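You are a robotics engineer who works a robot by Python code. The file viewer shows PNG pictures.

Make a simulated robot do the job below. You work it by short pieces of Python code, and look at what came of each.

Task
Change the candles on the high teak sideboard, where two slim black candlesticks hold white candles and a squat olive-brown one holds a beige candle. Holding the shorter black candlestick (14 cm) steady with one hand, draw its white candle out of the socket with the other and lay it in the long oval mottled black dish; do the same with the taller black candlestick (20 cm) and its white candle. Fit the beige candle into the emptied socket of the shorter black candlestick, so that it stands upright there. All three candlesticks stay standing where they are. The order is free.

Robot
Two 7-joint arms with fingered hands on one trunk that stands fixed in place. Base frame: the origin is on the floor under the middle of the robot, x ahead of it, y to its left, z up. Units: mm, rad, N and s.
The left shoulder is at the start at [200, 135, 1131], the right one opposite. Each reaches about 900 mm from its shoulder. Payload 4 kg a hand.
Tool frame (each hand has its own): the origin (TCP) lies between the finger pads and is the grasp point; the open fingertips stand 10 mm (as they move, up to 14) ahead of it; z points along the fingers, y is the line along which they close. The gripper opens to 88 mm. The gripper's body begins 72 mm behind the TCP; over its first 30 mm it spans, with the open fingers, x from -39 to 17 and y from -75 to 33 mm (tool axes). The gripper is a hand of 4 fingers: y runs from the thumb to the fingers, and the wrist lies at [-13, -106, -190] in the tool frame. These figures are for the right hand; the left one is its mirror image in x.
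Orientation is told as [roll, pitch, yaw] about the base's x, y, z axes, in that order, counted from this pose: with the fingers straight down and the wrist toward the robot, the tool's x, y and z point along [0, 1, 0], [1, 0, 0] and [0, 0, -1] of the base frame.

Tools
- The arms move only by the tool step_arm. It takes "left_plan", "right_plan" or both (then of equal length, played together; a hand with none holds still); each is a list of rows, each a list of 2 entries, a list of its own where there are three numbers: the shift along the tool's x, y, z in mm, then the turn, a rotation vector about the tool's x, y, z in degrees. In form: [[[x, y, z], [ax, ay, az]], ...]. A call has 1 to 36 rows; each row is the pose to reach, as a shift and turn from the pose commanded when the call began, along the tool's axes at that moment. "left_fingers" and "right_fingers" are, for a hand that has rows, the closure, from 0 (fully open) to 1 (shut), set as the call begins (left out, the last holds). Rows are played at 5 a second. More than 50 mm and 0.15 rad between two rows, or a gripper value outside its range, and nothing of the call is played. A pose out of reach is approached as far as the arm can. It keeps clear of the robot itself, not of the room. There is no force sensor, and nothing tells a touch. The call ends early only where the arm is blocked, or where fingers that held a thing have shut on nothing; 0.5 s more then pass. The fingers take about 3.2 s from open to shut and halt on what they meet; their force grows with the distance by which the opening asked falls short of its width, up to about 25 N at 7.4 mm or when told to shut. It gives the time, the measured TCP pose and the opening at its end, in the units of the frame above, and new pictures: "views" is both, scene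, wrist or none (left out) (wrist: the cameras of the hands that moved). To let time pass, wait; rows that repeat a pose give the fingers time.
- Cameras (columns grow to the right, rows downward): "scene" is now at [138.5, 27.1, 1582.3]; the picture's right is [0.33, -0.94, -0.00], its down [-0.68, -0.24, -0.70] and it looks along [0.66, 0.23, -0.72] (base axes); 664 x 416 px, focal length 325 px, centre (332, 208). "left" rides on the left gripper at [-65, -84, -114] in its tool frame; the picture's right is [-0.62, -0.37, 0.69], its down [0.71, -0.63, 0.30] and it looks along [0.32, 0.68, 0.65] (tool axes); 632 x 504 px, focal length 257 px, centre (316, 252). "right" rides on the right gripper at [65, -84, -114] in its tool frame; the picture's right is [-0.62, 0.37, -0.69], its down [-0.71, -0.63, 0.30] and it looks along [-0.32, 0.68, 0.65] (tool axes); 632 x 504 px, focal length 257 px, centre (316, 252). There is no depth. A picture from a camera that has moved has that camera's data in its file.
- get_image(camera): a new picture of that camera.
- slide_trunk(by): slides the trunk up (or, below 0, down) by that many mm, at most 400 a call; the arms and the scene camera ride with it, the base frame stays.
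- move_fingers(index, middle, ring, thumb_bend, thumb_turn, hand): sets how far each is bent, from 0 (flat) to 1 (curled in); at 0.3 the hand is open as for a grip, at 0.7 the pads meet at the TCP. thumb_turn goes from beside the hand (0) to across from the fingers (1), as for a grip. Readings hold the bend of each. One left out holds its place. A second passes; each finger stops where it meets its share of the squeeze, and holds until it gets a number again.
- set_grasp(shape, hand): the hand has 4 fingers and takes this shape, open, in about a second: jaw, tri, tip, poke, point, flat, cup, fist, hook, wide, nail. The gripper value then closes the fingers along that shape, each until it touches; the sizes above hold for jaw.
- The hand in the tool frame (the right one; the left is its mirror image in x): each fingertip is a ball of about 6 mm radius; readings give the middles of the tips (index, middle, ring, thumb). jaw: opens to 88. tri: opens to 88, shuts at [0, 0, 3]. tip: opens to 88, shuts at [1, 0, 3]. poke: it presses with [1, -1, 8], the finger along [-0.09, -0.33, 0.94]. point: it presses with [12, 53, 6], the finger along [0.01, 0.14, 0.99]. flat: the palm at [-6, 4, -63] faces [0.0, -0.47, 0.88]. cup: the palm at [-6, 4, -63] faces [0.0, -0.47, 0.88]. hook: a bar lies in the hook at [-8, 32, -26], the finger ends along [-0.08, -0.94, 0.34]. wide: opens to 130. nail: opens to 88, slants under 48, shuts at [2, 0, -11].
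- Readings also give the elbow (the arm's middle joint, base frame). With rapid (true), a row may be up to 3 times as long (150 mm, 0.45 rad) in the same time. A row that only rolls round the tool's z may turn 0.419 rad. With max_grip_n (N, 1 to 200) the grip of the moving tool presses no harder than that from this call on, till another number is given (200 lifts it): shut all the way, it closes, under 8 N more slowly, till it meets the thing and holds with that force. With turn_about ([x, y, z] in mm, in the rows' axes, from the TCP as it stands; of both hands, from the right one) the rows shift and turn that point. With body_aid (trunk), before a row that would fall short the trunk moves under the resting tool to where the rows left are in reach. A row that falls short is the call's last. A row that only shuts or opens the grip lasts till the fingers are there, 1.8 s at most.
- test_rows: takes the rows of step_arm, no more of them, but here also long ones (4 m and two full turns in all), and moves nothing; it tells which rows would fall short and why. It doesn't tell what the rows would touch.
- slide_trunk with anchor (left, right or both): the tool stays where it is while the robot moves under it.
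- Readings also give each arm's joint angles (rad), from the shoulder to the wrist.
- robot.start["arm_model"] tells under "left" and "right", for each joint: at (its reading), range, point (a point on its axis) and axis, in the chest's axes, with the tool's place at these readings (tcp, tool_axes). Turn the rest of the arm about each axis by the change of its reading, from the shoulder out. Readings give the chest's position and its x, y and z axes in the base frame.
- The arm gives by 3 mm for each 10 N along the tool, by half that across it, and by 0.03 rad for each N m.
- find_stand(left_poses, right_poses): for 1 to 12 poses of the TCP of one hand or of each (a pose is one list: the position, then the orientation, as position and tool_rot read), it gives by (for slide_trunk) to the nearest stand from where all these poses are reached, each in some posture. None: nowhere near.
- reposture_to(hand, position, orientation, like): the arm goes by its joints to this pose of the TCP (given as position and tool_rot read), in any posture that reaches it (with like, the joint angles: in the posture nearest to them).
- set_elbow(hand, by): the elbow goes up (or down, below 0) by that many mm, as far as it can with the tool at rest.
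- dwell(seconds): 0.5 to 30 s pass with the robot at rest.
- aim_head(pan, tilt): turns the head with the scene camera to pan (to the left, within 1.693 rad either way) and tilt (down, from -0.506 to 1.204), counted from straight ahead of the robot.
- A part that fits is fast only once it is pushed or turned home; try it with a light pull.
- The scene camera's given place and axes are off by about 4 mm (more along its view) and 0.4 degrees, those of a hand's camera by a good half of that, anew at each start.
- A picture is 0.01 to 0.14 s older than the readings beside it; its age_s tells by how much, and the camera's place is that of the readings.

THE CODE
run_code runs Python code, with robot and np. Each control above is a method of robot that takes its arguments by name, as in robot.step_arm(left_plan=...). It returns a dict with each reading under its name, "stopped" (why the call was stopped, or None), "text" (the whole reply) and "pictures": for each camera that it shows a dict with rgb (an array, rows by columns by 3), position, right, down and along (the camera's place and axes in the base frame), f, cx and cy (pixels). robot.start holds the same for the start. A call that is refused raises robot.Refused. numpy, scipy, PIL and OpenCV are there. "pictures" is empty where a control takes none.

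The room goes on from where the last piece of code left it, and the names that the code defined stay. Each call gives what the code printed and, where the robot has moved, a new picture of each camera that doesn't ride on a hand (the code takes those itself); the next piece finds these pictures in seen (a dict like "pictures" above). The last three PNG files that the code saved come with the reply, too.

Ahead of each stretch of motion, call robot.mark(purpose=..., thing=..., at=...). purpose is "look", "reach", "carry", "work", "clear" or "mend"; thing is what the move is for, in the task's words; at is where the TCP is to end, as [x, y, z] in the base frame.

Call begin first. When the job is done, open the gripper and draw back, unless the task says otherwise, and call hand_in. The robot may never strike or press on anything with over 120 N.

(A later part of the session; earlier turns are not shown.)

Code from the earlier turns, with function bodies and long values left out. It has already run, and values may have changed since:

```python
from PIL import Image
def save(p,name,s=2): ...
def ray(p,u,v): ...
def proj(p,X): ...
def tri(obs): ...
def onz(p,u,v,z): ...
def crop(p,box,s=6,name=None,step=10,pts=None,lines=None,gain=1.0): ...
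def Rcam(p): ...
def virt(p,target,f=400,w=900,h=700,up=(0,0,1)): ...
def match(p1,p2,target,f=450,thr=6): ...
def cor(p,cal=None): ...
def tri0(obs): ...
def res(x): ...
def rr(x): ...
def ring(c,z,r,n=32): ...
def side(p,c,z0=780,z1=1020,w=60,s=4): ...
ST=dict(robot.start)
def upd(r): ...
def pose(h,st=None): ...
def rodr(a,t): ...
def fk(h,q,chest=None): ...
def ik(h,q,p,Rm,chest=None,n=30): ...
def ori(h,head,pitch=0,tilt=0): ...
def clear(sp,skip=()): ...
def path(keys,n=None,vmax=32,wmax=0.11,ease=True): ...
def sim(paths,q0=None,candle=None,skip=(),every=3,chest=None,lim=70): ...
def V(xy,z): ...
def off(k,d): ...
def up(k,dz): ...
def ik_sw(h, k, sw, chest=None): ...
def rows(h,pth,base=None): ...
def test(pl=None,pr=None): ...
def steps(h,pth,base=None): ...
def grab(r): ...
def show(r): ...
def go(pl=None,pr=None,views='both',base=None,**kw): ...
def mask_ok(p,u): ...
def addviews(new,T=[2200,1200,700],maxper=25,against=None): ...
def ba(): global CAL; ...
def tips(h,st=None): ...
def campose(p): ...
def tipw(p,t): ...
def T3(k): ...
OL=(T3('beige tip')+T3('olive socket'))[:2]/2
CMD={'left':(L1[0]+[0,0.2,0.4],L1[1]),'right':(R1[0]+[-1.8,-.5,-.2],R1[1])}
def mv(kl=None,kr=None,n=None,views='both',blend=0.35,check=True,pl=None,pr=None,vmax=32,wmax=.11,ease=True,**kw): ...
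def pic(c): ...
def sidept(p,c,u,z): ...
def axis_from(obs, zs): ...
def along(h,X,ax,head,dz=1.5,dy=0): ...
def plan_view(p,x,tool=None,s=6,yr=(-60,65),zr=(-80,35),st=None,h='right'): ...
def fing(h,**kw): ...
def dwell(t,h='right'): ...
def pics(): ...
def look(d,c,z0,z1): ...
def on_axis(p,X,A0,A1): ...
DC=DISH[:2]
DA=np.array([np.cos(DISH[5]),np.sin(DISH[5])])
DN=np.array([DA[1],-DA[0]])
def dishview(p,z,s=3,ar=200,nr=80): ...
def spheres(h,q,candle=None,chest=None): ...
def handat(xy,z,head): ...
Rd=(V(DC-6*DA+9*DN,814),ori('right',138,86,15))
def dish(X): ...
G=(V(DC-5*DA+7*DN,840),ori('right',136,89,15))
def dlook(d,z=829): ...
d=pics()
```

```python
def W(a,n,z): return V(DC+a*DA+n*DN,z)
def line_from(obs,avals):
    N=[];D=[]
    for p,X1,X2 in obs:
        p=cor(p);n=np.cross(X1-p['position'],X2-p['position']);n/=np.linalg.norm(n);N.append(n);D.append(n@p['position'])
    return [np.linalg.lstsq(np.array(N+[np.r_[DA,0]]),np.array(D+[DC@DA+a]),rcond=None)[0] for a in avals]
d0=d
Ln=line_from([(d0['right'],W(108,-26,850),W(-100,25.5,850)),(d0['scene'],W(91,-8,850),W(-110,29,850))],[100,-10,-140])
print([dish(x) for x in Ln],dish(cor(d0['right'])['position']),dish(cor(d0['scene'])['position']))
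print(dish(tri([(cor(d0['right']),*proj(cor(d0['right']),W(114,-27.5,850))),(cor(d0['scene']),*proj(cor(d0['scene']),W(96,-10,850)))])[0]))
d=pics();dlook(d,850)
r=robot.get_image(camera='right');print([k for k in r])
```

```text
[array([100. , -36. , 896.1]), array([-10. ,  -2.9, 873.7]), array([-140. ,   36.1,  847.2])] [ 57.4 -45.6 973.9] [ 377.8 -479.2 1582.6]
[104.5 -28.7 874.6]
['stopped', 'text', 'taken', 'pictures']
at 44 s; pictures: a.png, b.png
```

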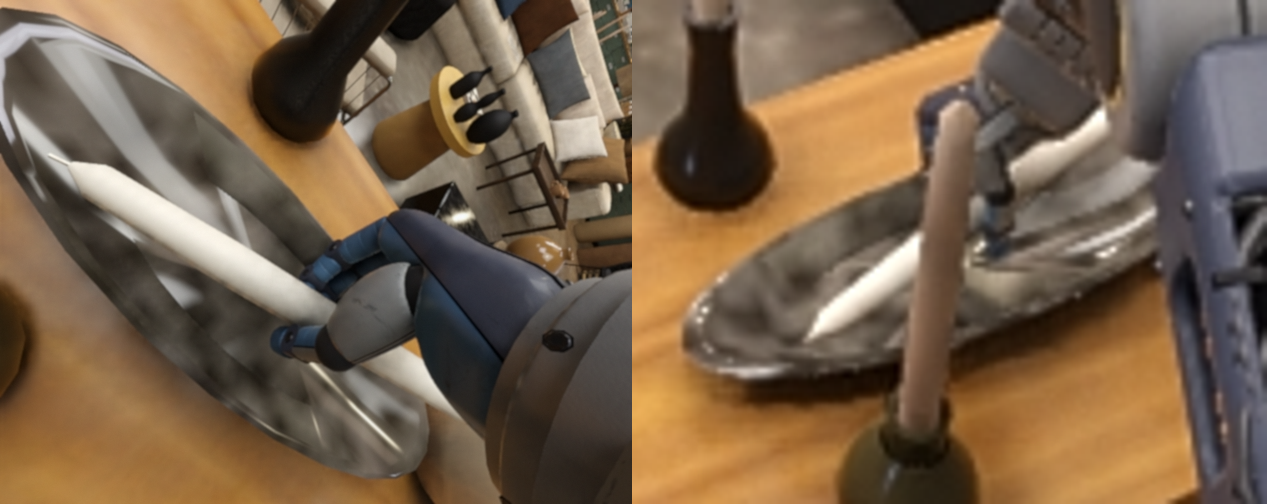

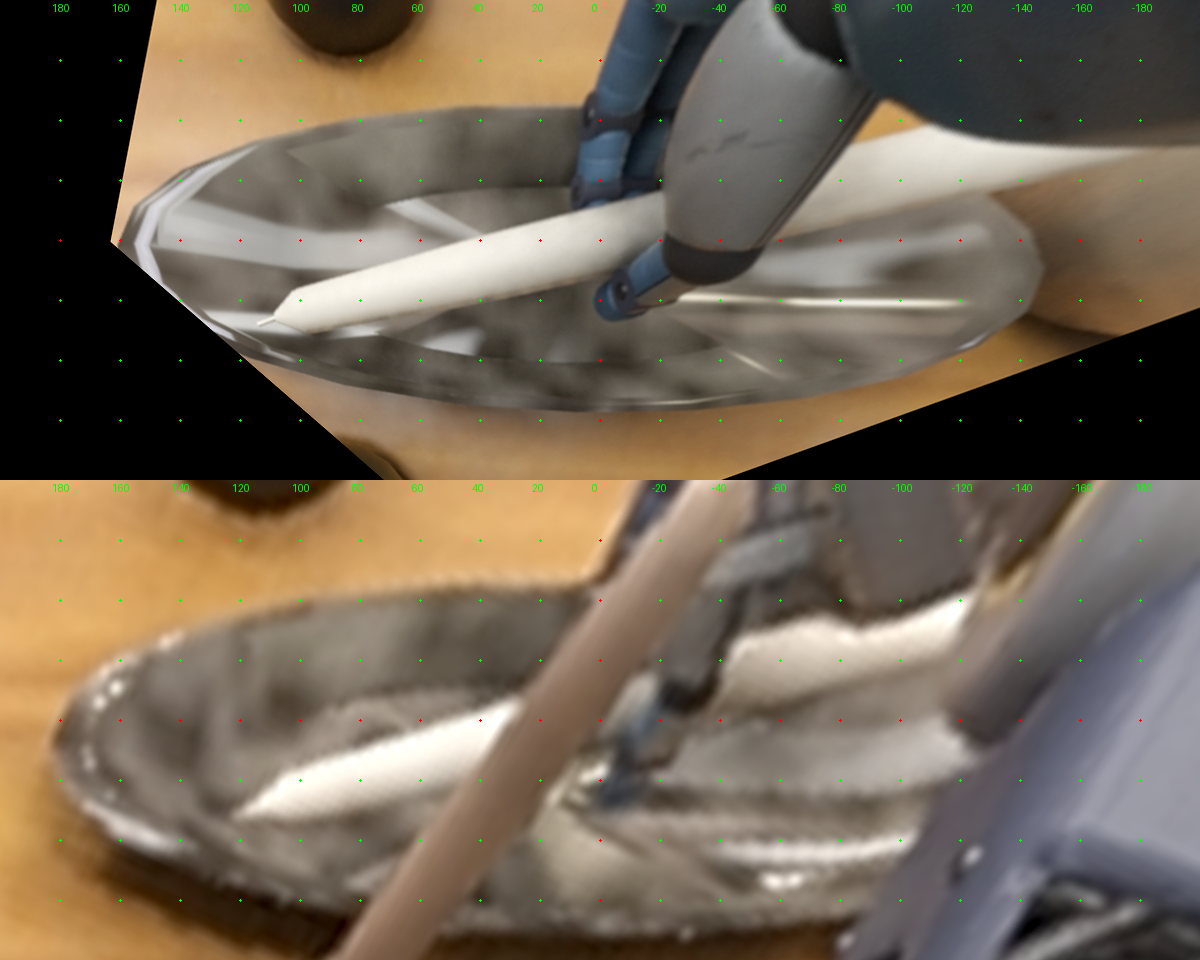

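```python
Ln=line_from([(d['right'],W(108,-26,850),W(-100,25.5,850)),(d['scene'],W(121,-32,850),W(-110,28,850))],[100,-10,-140])
print([dish(x) for x in Ln])
def pics():
    o={c:pic(c) for c in ('left','right','scene')};return o
G=(W(-1,12,836),ori('right',125,86,15))
sim({'right':[G]},candle=(-126,128))
robot.mark(purpose='carry',thing='white candle of the taller black candlestick, to the oval dish',at=W(-1,12,820).tolist())
d=mv(kr=[G],n=6);print(ST['right_bend'],[dish(t) for t in tips('right')])
d=pics();dlook(d,842)
```

```text
[array([100. , -21.5, 840.3]), array([-10. ,   4.4, 845.4]), array([-140. ,   35. ,  851.5])]
0 r [751. 113. 836.] q [-0.48  1.06 -0.19  1.43  0.84  0.41 -0.92] el [ 501.   11. 1272.] err 0 dq 0.16
  clear {('right', 'short'): (55, 'candle', 0), ('right', 'shortc'): (68, 'candle', 0), ('right', 'beige'): (15, 'fore', 0), ('right', 'vase'): (40, 'candle', 0), ('right', 'top'): (14, 'fing', 0), 'self': (127, 'upper', 'upper', 0)}
left [563.4, 442.4, 946.6] [-1.533, 0.0, 1.05] gap 58.8 q [1.318, 1.107, 0.194, 2.15, 2.059, 1.438, -1.768] el [290.3, 460.7, 1256.6] tips [[-5.2, 34.9, 2.7], [9.7, 34.9, 2.8], [22.9, 34.8, 0.4], [-0.1, -36.4, 2.9]]
right [750.3, 112.7, 835.5] [0.069, 0.26, 0.634] gap 8.0 q [-0.469, 1.061, -0.18, 1.429, 0.833, 0.405, -0.925] el [497.6, 10.1, 1277.0] tips [[3.8, -4.4, -3.4], [-8.1, -3.2, -3.3], [-20.9, -3.5, -7.8], [-3.5, -25.3, 2.9]]
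t 45.7 stopped None chest [203.0, -0.1, 1128.3]
right miss [-0.7 -0.8 -0.5] [-0.11 -0.16  0.3 ]
["right joints allow a turn about the tool's z of: [1.92, -1.222]"]
right fused miss [-0.3 -0.1 -0.5]
[0.75, 0.75, 0.75, 0.6, 1.0] [array([  3. ,   8.3, 840.2]), array([ -8.8,   7.2, 839. ]), array([-21.8,   5.8, 842.5]), array([ -0.2, -14.5, 839. ])]
at 46 s; pictures: scene, a.png, b.png
```

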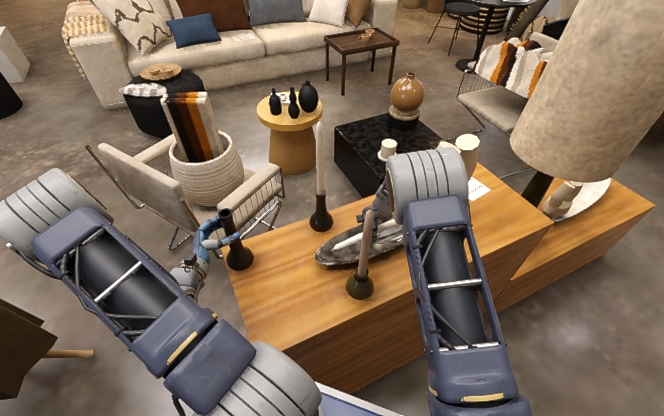

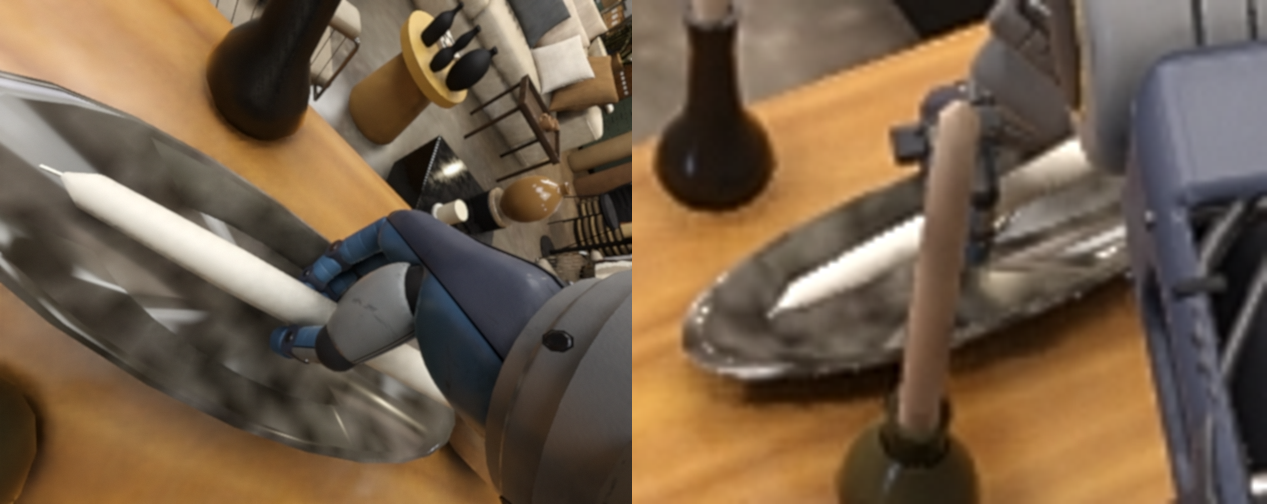

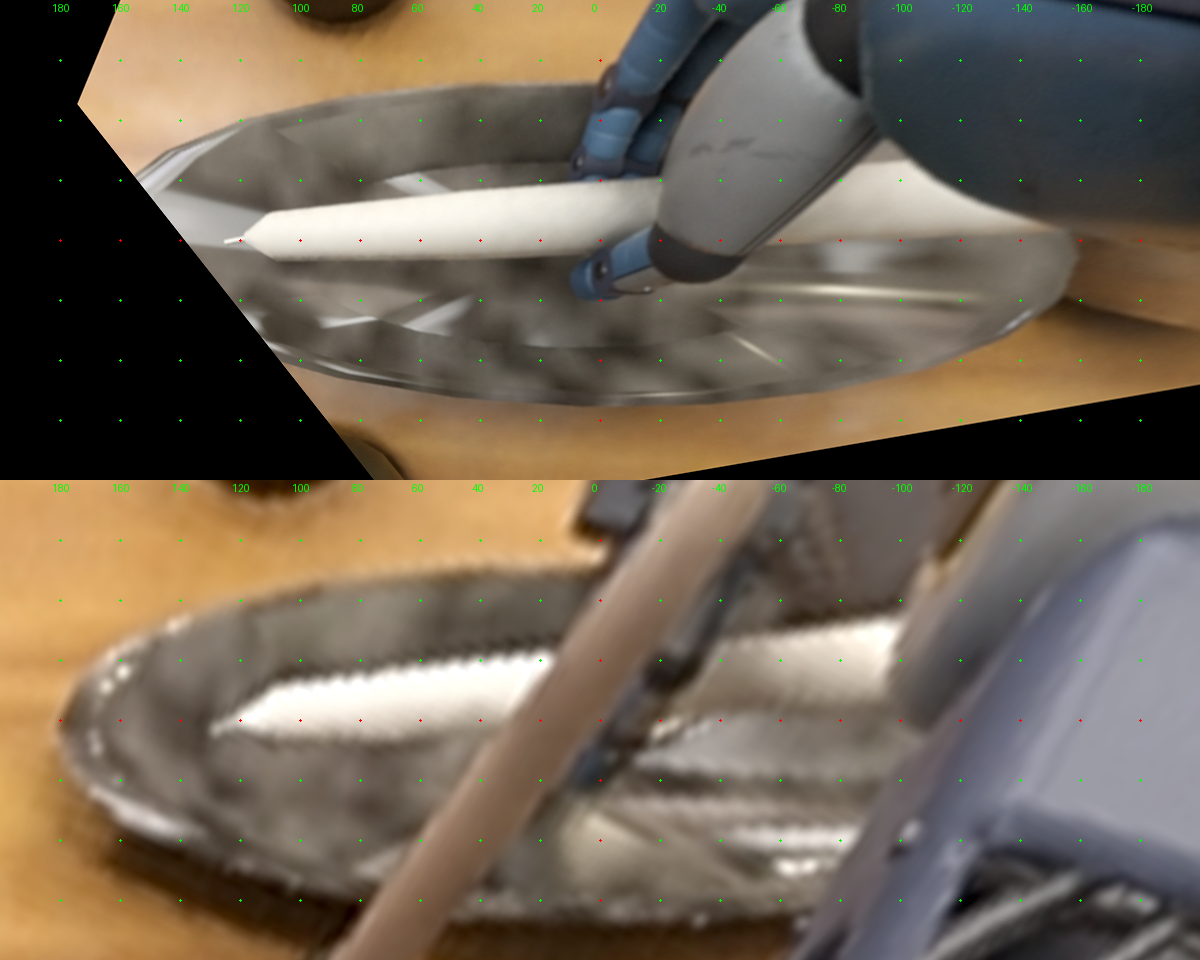

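```python
G=(W(-2,10,827.5),ori('right',125,88,15))
d=mv(kr=[G],n=4,blend=0);print(ST['right_bend'],[dish(t) for t in tips('right')])
d=pics();dlook(d,840)
```

```text
left [563.4, 442.3, 946.5] [-1.533, 0.0, 1.05] gap 58.8 q [1.318, 1.108, 0.194, 2.149, 2.059, 1.438, -1.77] el [292.2, 462.1, 1257.3] tips [[-5.2, 34.9, 2.7], [9.7, 34.9, 2.8], [22.9, 34.8, 0.4], [-0.1, -36.4, 2.9]]
right [752.8, 110.9, 832.2] [0.036, 0.256, 0.615] gap 10.5 q [-0.489, 1.068, -0.197, 1.435, 0.826, 0.374, -0.911] el [493.6, 14.2, 1269.7] tips [[4.2, -3.3, -3.1], [-9.4, -2.0, -5.4], [-21.3, -0.8, -8.0], [-0.6, -27.2, 3.9]]
t 48.1 stopped None chest [202.8, -0.1, 1128.5]
right miss [ 2.5 -0.4  4.7] [ 0.18 -0.27 -0.3 ]
["right joints allow a turn about the tool's z of: [1.92, -1.396]"]
right fused miss [2.6 0.3 4. ]
[0.75, 0.75, 0.75, 0.55, 1.0] [array([  0.4,   9.8, 836.2]), array([-13.4,   9. , 837.6]), array([-25.5,   8.5, 839.4]), array([  0.4, -15.5, 835.3])]
at 48 s; pictures: scene, a.png, b.png
```

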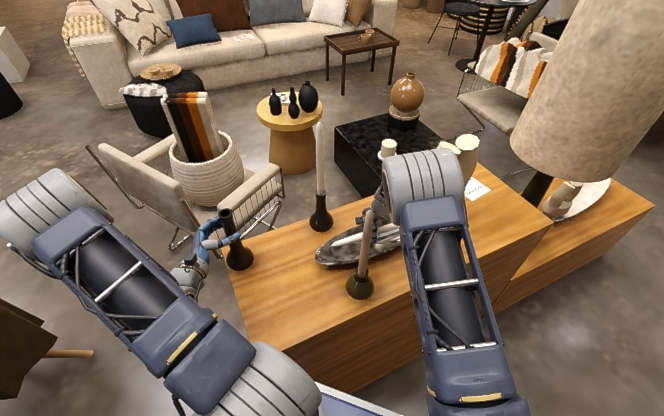

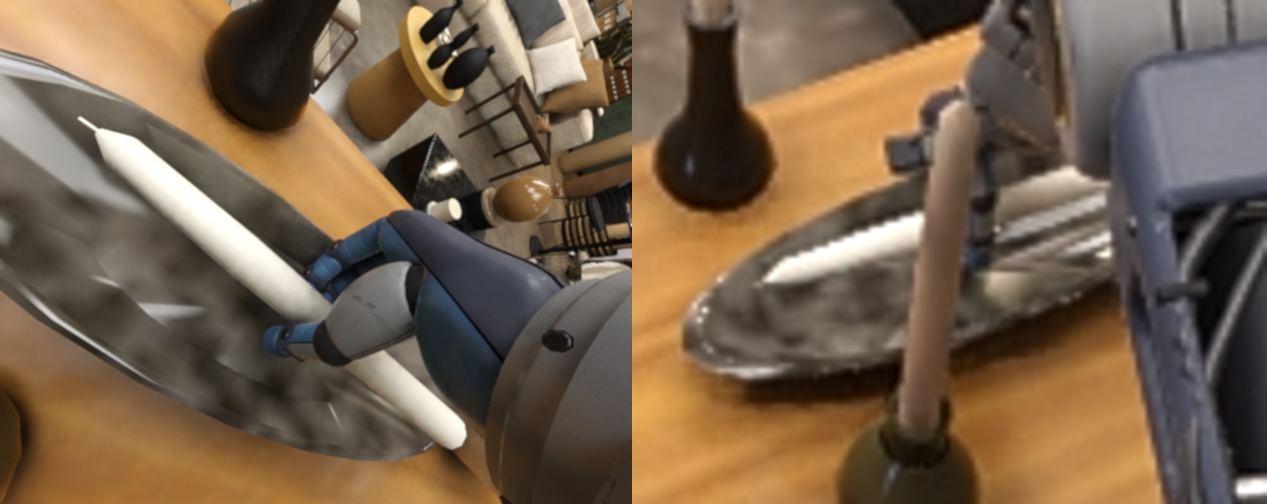

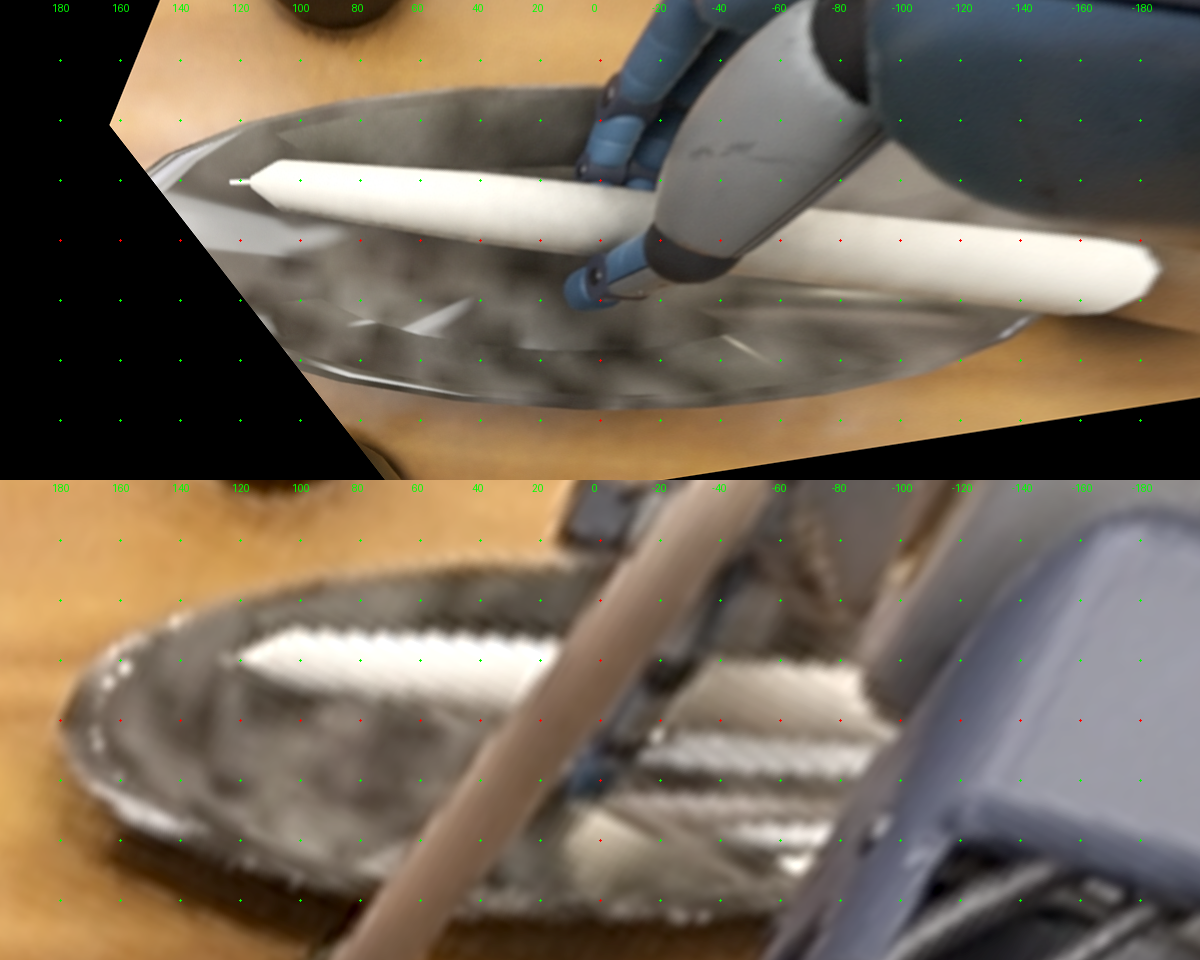

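```python
G=(W(-1,-8,841),ori('right',133,88,14))
print(clear(spheres('right',ik('right',ST['right_joint angles'],*G)[0]))['beige'],dish(V(OL,0)))
robot.mark(purpose='carry',thing='white candle of the taller black candlestick, to the oval dish',at=G[0].tolist())
d=mv(kr=[(W(-2,8,838),ori('right',126,87,15)),G],n=8,blend=0);print(ST['right_bend'],[dish(t) for t in tips('right')])
d=pics();dlook(d,840)
```

```text
(27, 'fore') [ 100.7 -113.7    0. ]
left [563.5, 442.4, 946.6] [-1.533, 0.0, 1.05] gap 58.8 q [1.318, 1.107, 0.194, 2.15, 2.059, 1.438, -1.768] el [291.6, 460.7, 1256.2] tips [[-5.2, 34.9, 2.7], [9.7, 34.9, 2.8], [22.9, 34.8, 0.4], [-0.1, -36.4, 2.9]]
right [738.2, 98.7, 841.2] [0.041, 0.246, 0.759] gap 11.2 q [-0.393, 1.009, -0.082, 1.518, 0.798, 0.353, -1.098] el [501.4, -13.9, 1291.3] tips [[7.5, -1.2, -2.0], [-8.9, -3.4, -4.3], [-22.0, -2.7, -7.3], [0.9, -26.2, 0.7]]
t 50.2 stopped None chest [203.0, -0.1, 1128.3]
right miss [ 1.2 -0.5  0.2] [ 0.13  0.27 -0.08]
["right joints allow a turn about the tool's z of: [2.269, -1.396]"]
right fused miss [ 1.3 -0.1  0.3]
[0.74, 0.75, 0.75, 0.58, 1.0] [array([  5.3,  -7.8, 843.7]), array([-11.1, -10.2, 845.8]), array([-24.4,  -9.4, 848.1]), array([ -0.2, -33. , 846.9])]
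at 50 s; pictures: scene, a.png, b.png
```

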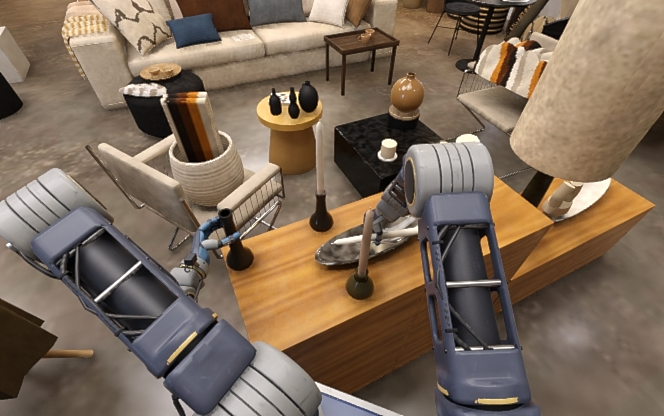

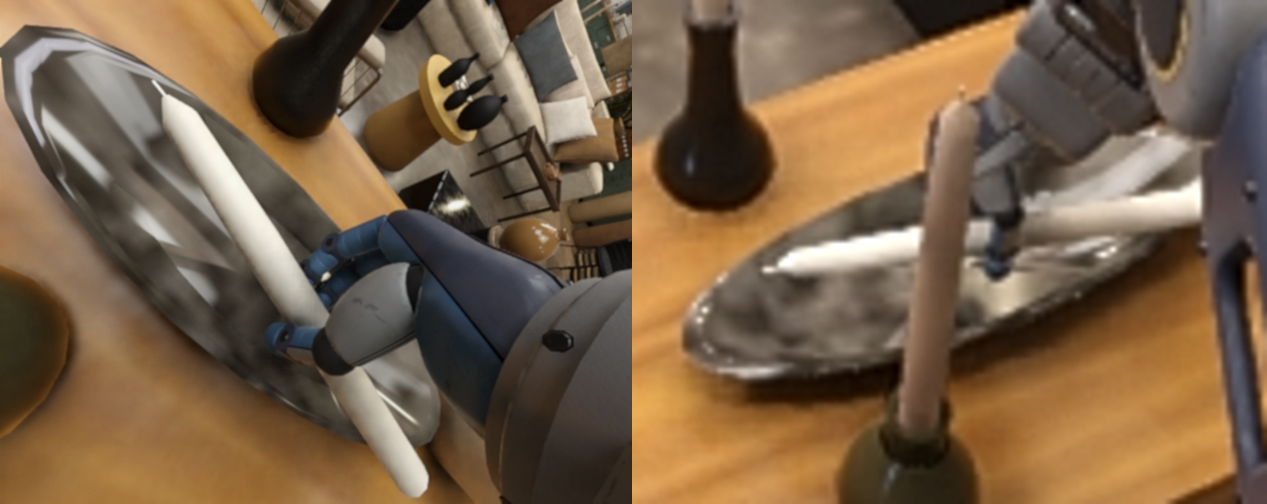

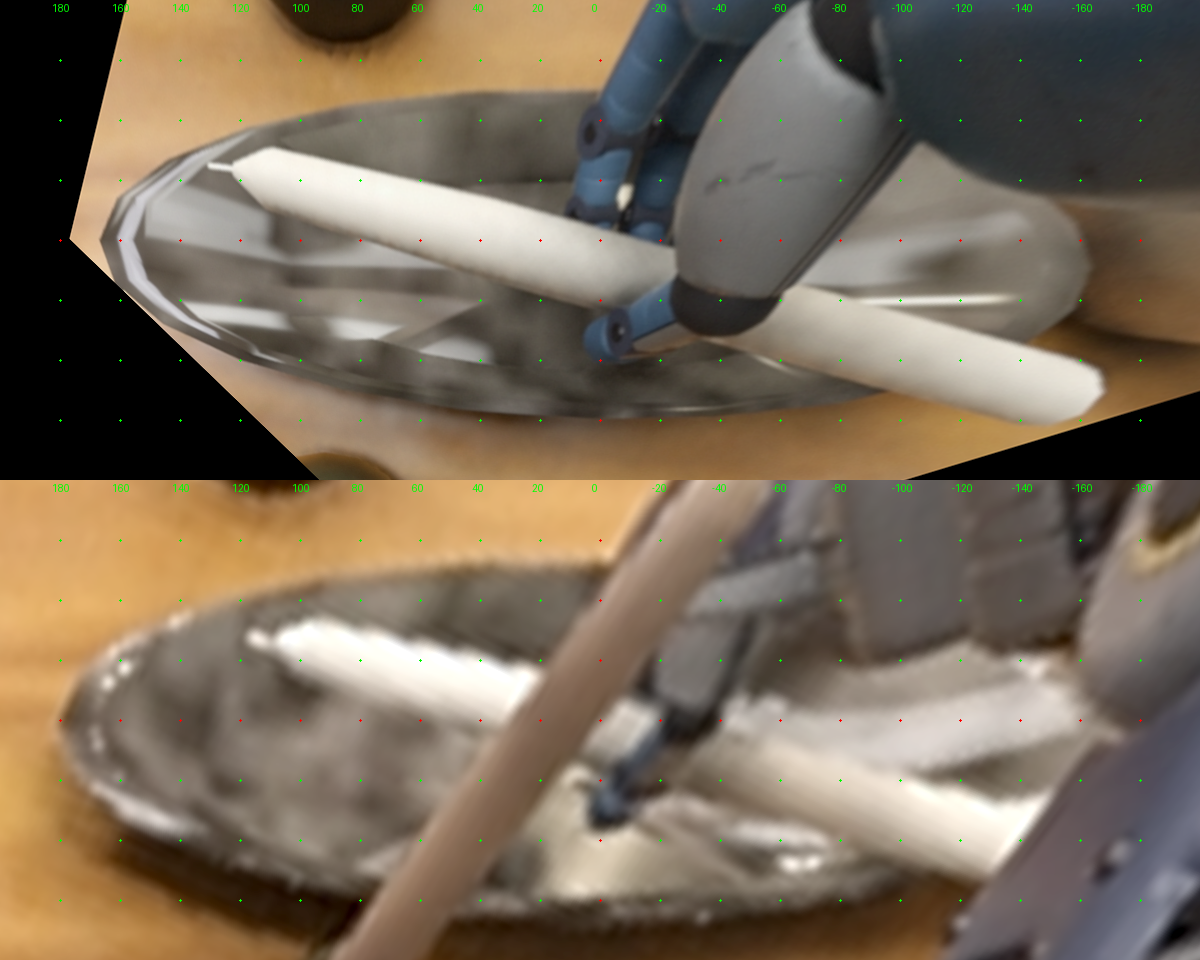

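```python
fing('right',middle=0.725,ring=0.72)
d=pics();dlook(d,845);print([dish(t) for t in tips('right')])
```

```text
51.5 None [0.74, 0.73, 0.72, 0.57, 1.0] 13.0 [[6.3, 0.4, -1.6], [-8.6, 2.1, 0.0], [-23.2, 1.7, -2.7], [-1.2, -26.4, 2.0]] [738.3, 98.7, 841.2]
[array([  4. ,  -6.4, 842.9]), array([-10.9,  -5.8, 840.3]), array([-25.6,  -6.3, 842.5]), array([ -2.3, -33.6, 845.6])]
at 52 s; pictures: scene, a.png, b.png
```

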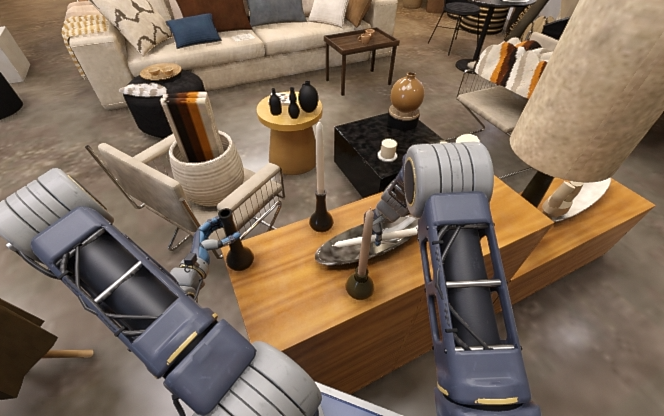

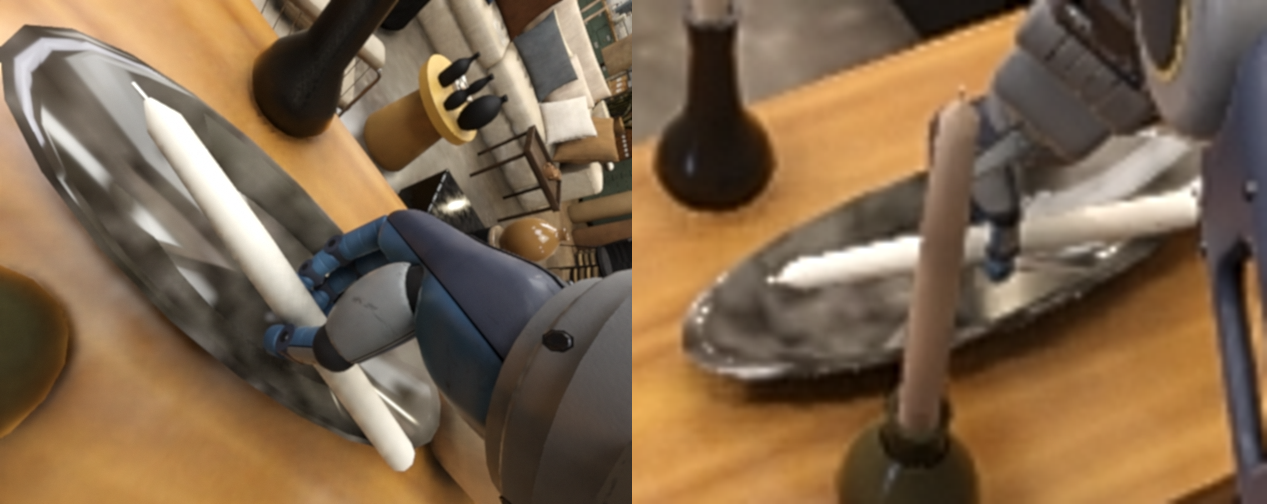

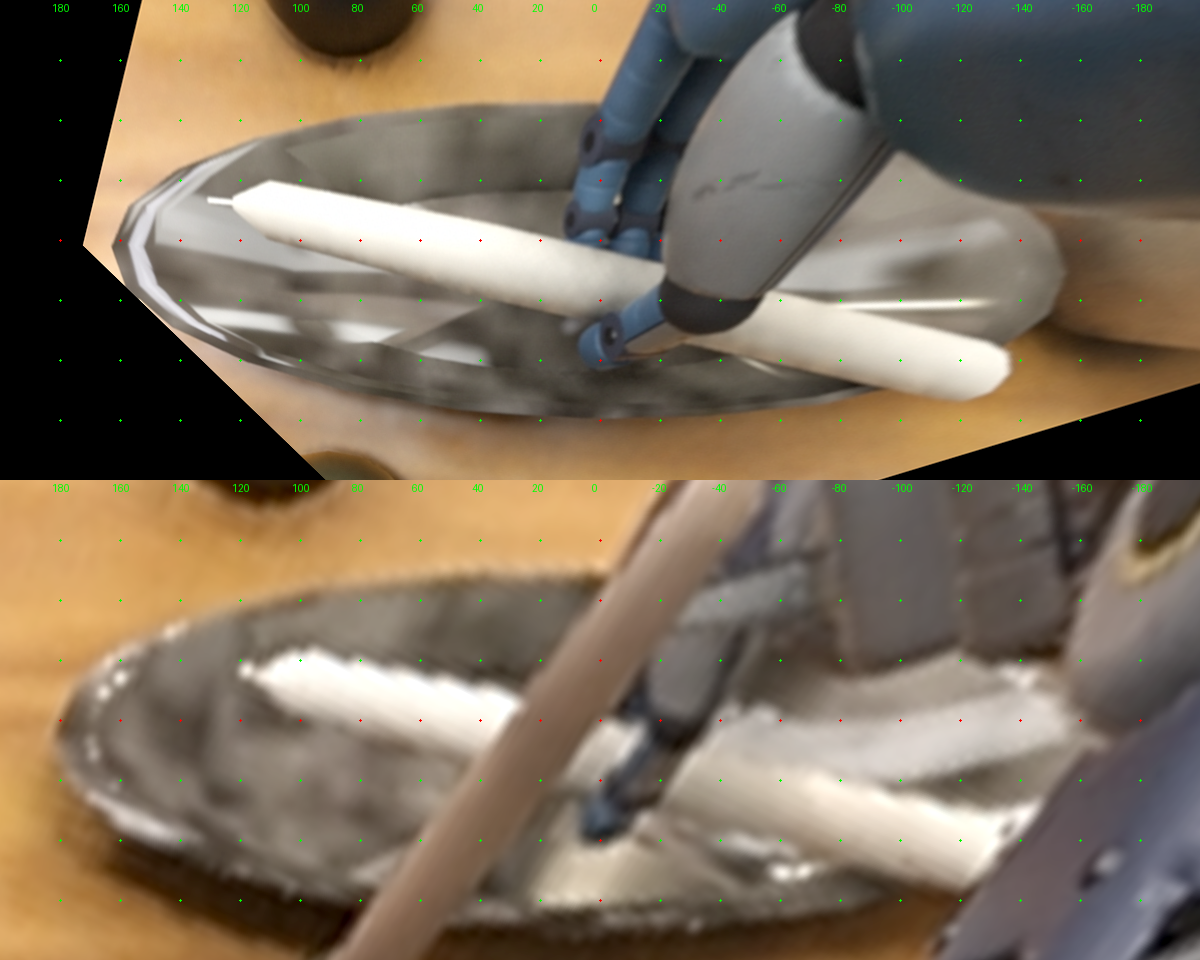

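```python
G=(W(1,-5,842),ori('right',145,88,14))
print(clear(spheres('right',ik('right',ST['right_joint angles'],*G)[0])))
d=mv(kr=[G],n=6,blend=0);print(ST['right_bend'],[dish(t) for t in tips('right')])
d=pics();dlook(d,845)
```

```text
{'tall': (325, 'cam'), 'tallb': (308, 'fing'), 'short': (96, 'fing'), 'shortb': (81, 'fing'), 'shortc': (117, 'fing'), 'olive': (95, 'cam'), 'oliveb': (82, 'fing'), 'beige': (28, 'cam'), 'vase': (110, 'wrist'), 'vase2': (185, 'wrist'), 'top': (21, 'fing')}
left [563.5, 442.4, 946.6] [-1.533, 0.0, 1.05] gap 58.8 q [1.318, 1.11, 0.192, 2.149, 2.058, 1.44, -1.77] el [291.6, 460.7, 1256.2] tips [[-5.2, 34.9, 2.7], [9.7, 34.9, 2.8], [22.9, 34.8, 0.4], [-0.1, -36.4, 2.9]]
right [737.8, 102.7, 841.3] [0.036, 0.241, 0.961] gap 13.9 q [-0.363, 1.028, -0.051, 1.47, 0.764, 0.436, -1.271] el [505.0, -22.3, 1283.5] tips [[4.5, -6.1, -4.8], [-8.0, 0.2, 0.7], [-23.2, 1.7, -2.7], [-0.7, -32.2, 4.1]]
t 53.0 stopped None chest [201.6, -0.0, 1129.8]
right miss [ 0.1  0.  -0.7] [ 0.15 -0.1  -0.44]
["right joints allow a turn about the tool's z of: [1.222, -1.222]"]
right fused miss [ 0.4  0.2 -0.4]
[0.76, 0.73, 0.72, 0.34, 1.0] [array([  4.4, -10.3, 847.6]), array([ -6.9,  -3.7, 840.3]), array([-21.7,   0.9, 842.7]), array([ -4.9, -36.7, 845. ])]
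at 53 s; pictures: scene, a.png, b.png
```

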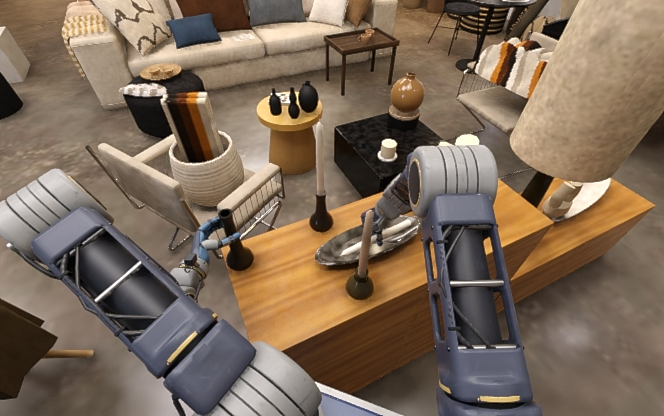

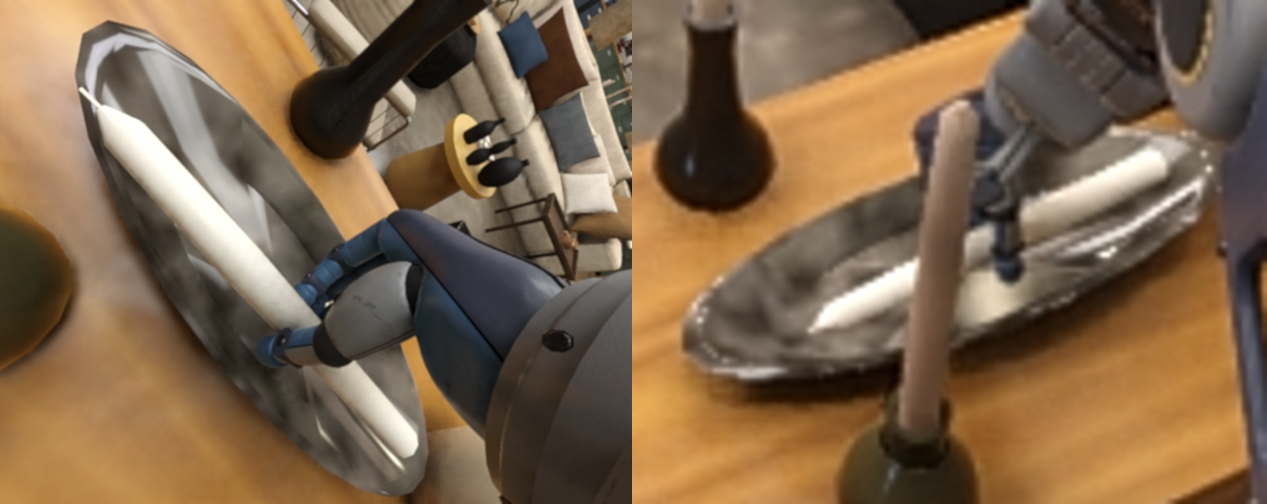

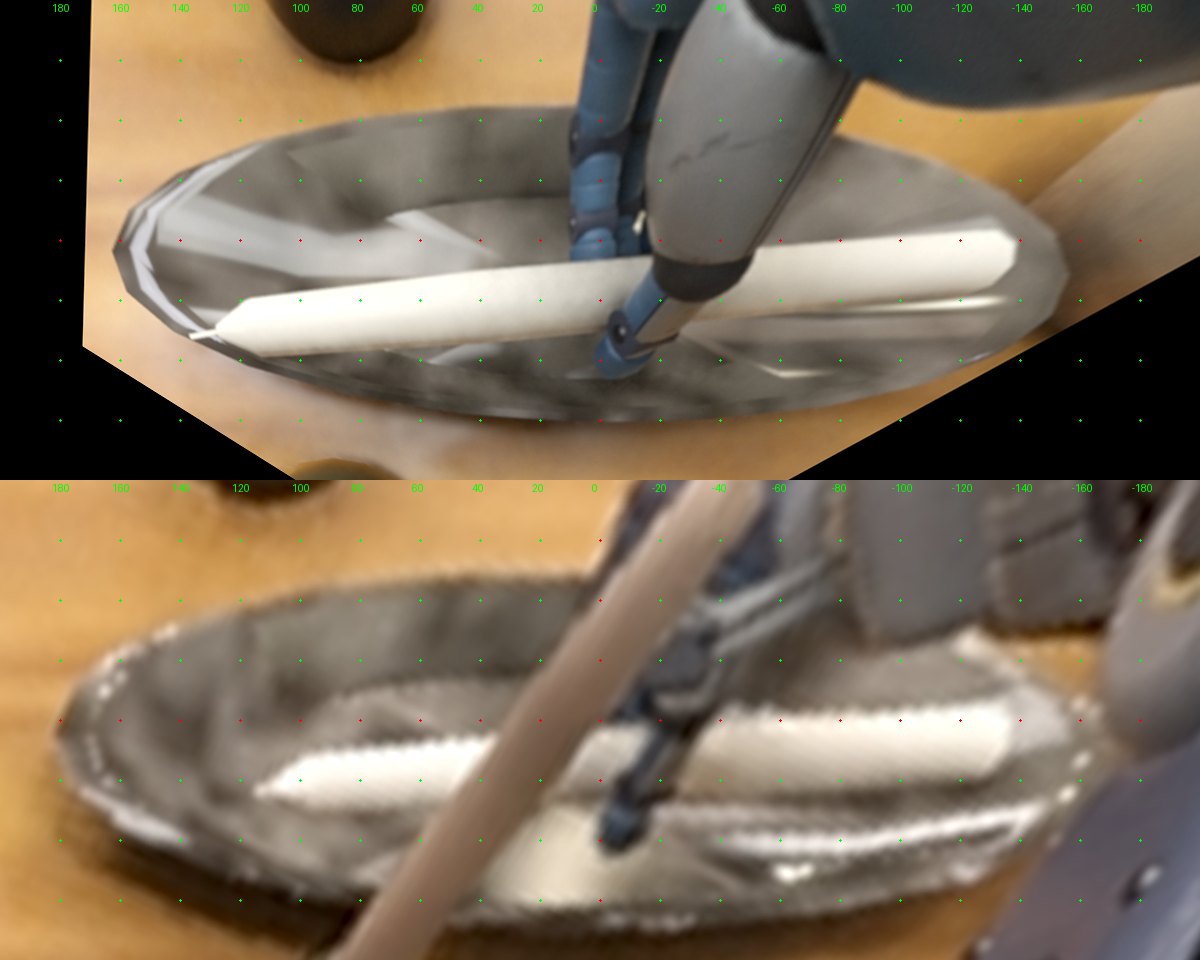

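```python
G=(W(3,-1,840.5),ori('right',141,92,13))
d=mv(kr=[G],n=4,blend=0,views=None)
fing('right',index=0.70,middle=0.70,ring=0.70)
d=pics();dlook(d,840);print([dish(t) for t in tips('right')])
```

```text
left [563.4, 442.4, 946.6] [-1.533, 0.0, 1.05] gap 58.8 q [1.318, 1.11, 0.192, 2.149, 2.059, 1.44, -1.77] el [291.6, 460.7, 1256.2] tips [[-5.2, 34.9, 2.7], [9.7, 34.9, 2.8], [22.9, 34.8, 0.4], [-0.1, -36.4, 2.9]]
right [738.1, 106.7, 841.9] [-0.03, 0.225, 0.878] gap 13.9 q [-0.398, 1.011, -0.058, 1.518, 0.792, 0.316, -1.237] el [499.8, -9.0, 1292.5] tips [[4.5, -6.1, -4.8], [-8.0, 0.2, 0.7], [-23.2, 1.7, -2.7], [-0.7, -32.2, 4.1]]
t 54.3 stopped None chest [201.6, -0.0, 1129.8]
right miss [-1.  -0.3  1.4] [ 0.28  0.19 -0.31]
["right joints allow a turn about the tool's z of: [1.047, -1.396]"]
55.5 None [0.71, 0.7, 0.7, 0.35, 1.0] 22.6 [[4.0, 4.4, 1.7], [-8.8, 5.6, 2.1], [-22.7, 5.9, 0.0], [-0.7, -32.2, 4.1]] [738.1, 106.8, 842.2]
[array([  7.8,   1.8, 839.4]), array([ -4.8,   4. , 839.2]), array([-18.6,   5.9, 841.5]), array([  0.2, -33.9, 845.4])]
at 55 s; pictures: scene, a.png, b.png
```

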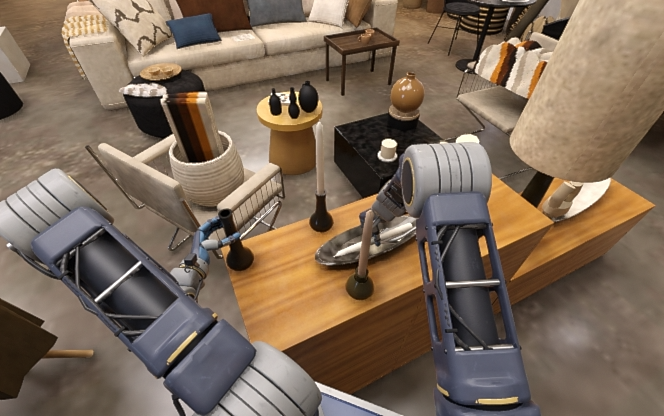

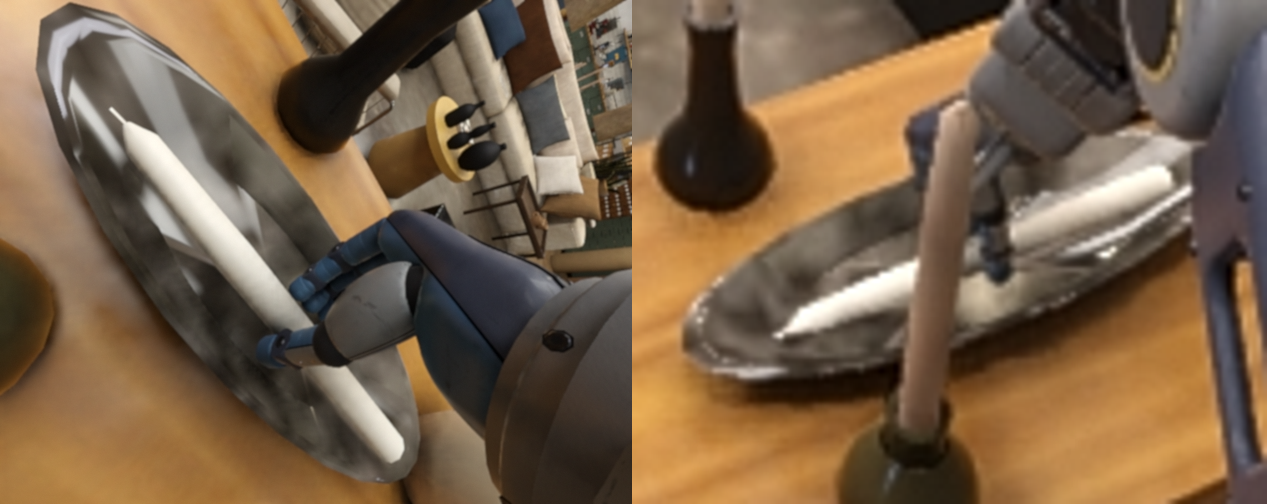

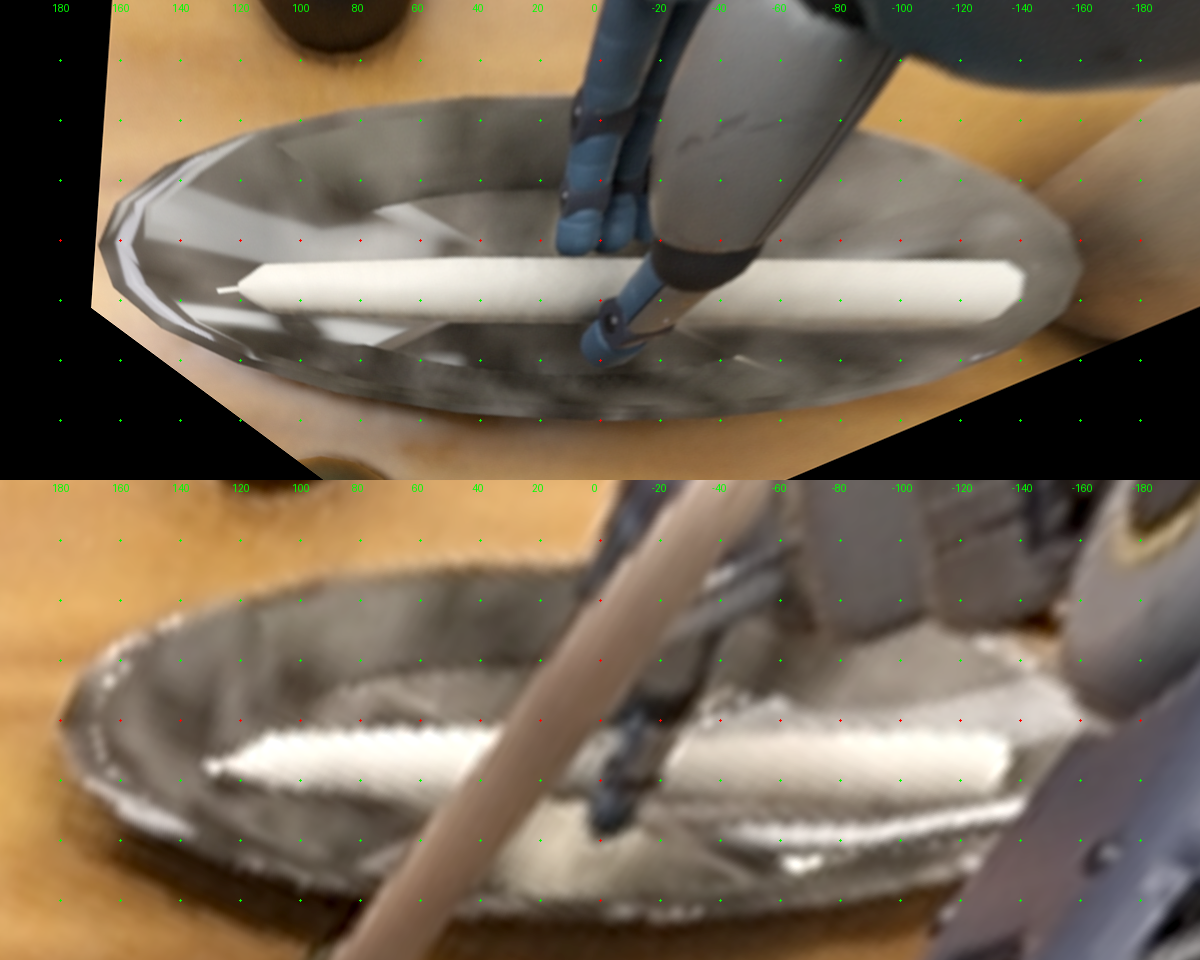

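```python
a0=dishview(pic('right'),840)
c=CMD['right']
robot.mark(purpose='clear',thing='white candle in the oval dish',at=up(c,30)[0].tolist())
d=mv(pr=[(c[0]+np.r_[-DN*min(z,8)*.15,z],c[1]) for z in (2,7,15,24,30)],blend=0.3)
a1=dishview(d['right'],840)
import time;time.sleep(1)
a2=dishview(pic('right'),840)
Image.fromarray(np.vstack([a0,a1,a2])).save('a.png')
```

```text
left [563.5, 442.4, 946.6] [-1.533, 0.0, 1.05] gap 58.8 q [1.318, 1.11, 0.192, 2.149, 2.059, 1.44, -1.77] el [291.6, 460.7, 1256.2] tips [[-5.2, 34.9, 2.7], [9.7, 34.9, 2.8], [22.9, 34.8, 0.4], [-0.1, -36.4, 2.9]]
right [737.7, 107.0, 870.2] [-0.03, 0.225, 0.878] gap 24.1 q [-0.422, 0.946, -0.093, 1.543, 0.77, 0.361, -1.196] el [485.3, -7.3, 1311.8] tips [[4.6, 6.0, 3.0], [-8.8, 5.6, 2.1], [-22.7, 5.9, 0.0], [-0.7, -32.2, 4.1]]
t 57.0 stopped None chest [201.6, -0.0, 1129.8]
right miss [-0.5  0.9 -0.3] [ 0.28  0.19 -0.31]
["right joints allow a turn about the tool's z of: [1.047, -1.396]"]
right fused miss [-0.5  1.3  0.2]
at 57 s; pictures: scene, a.png
```

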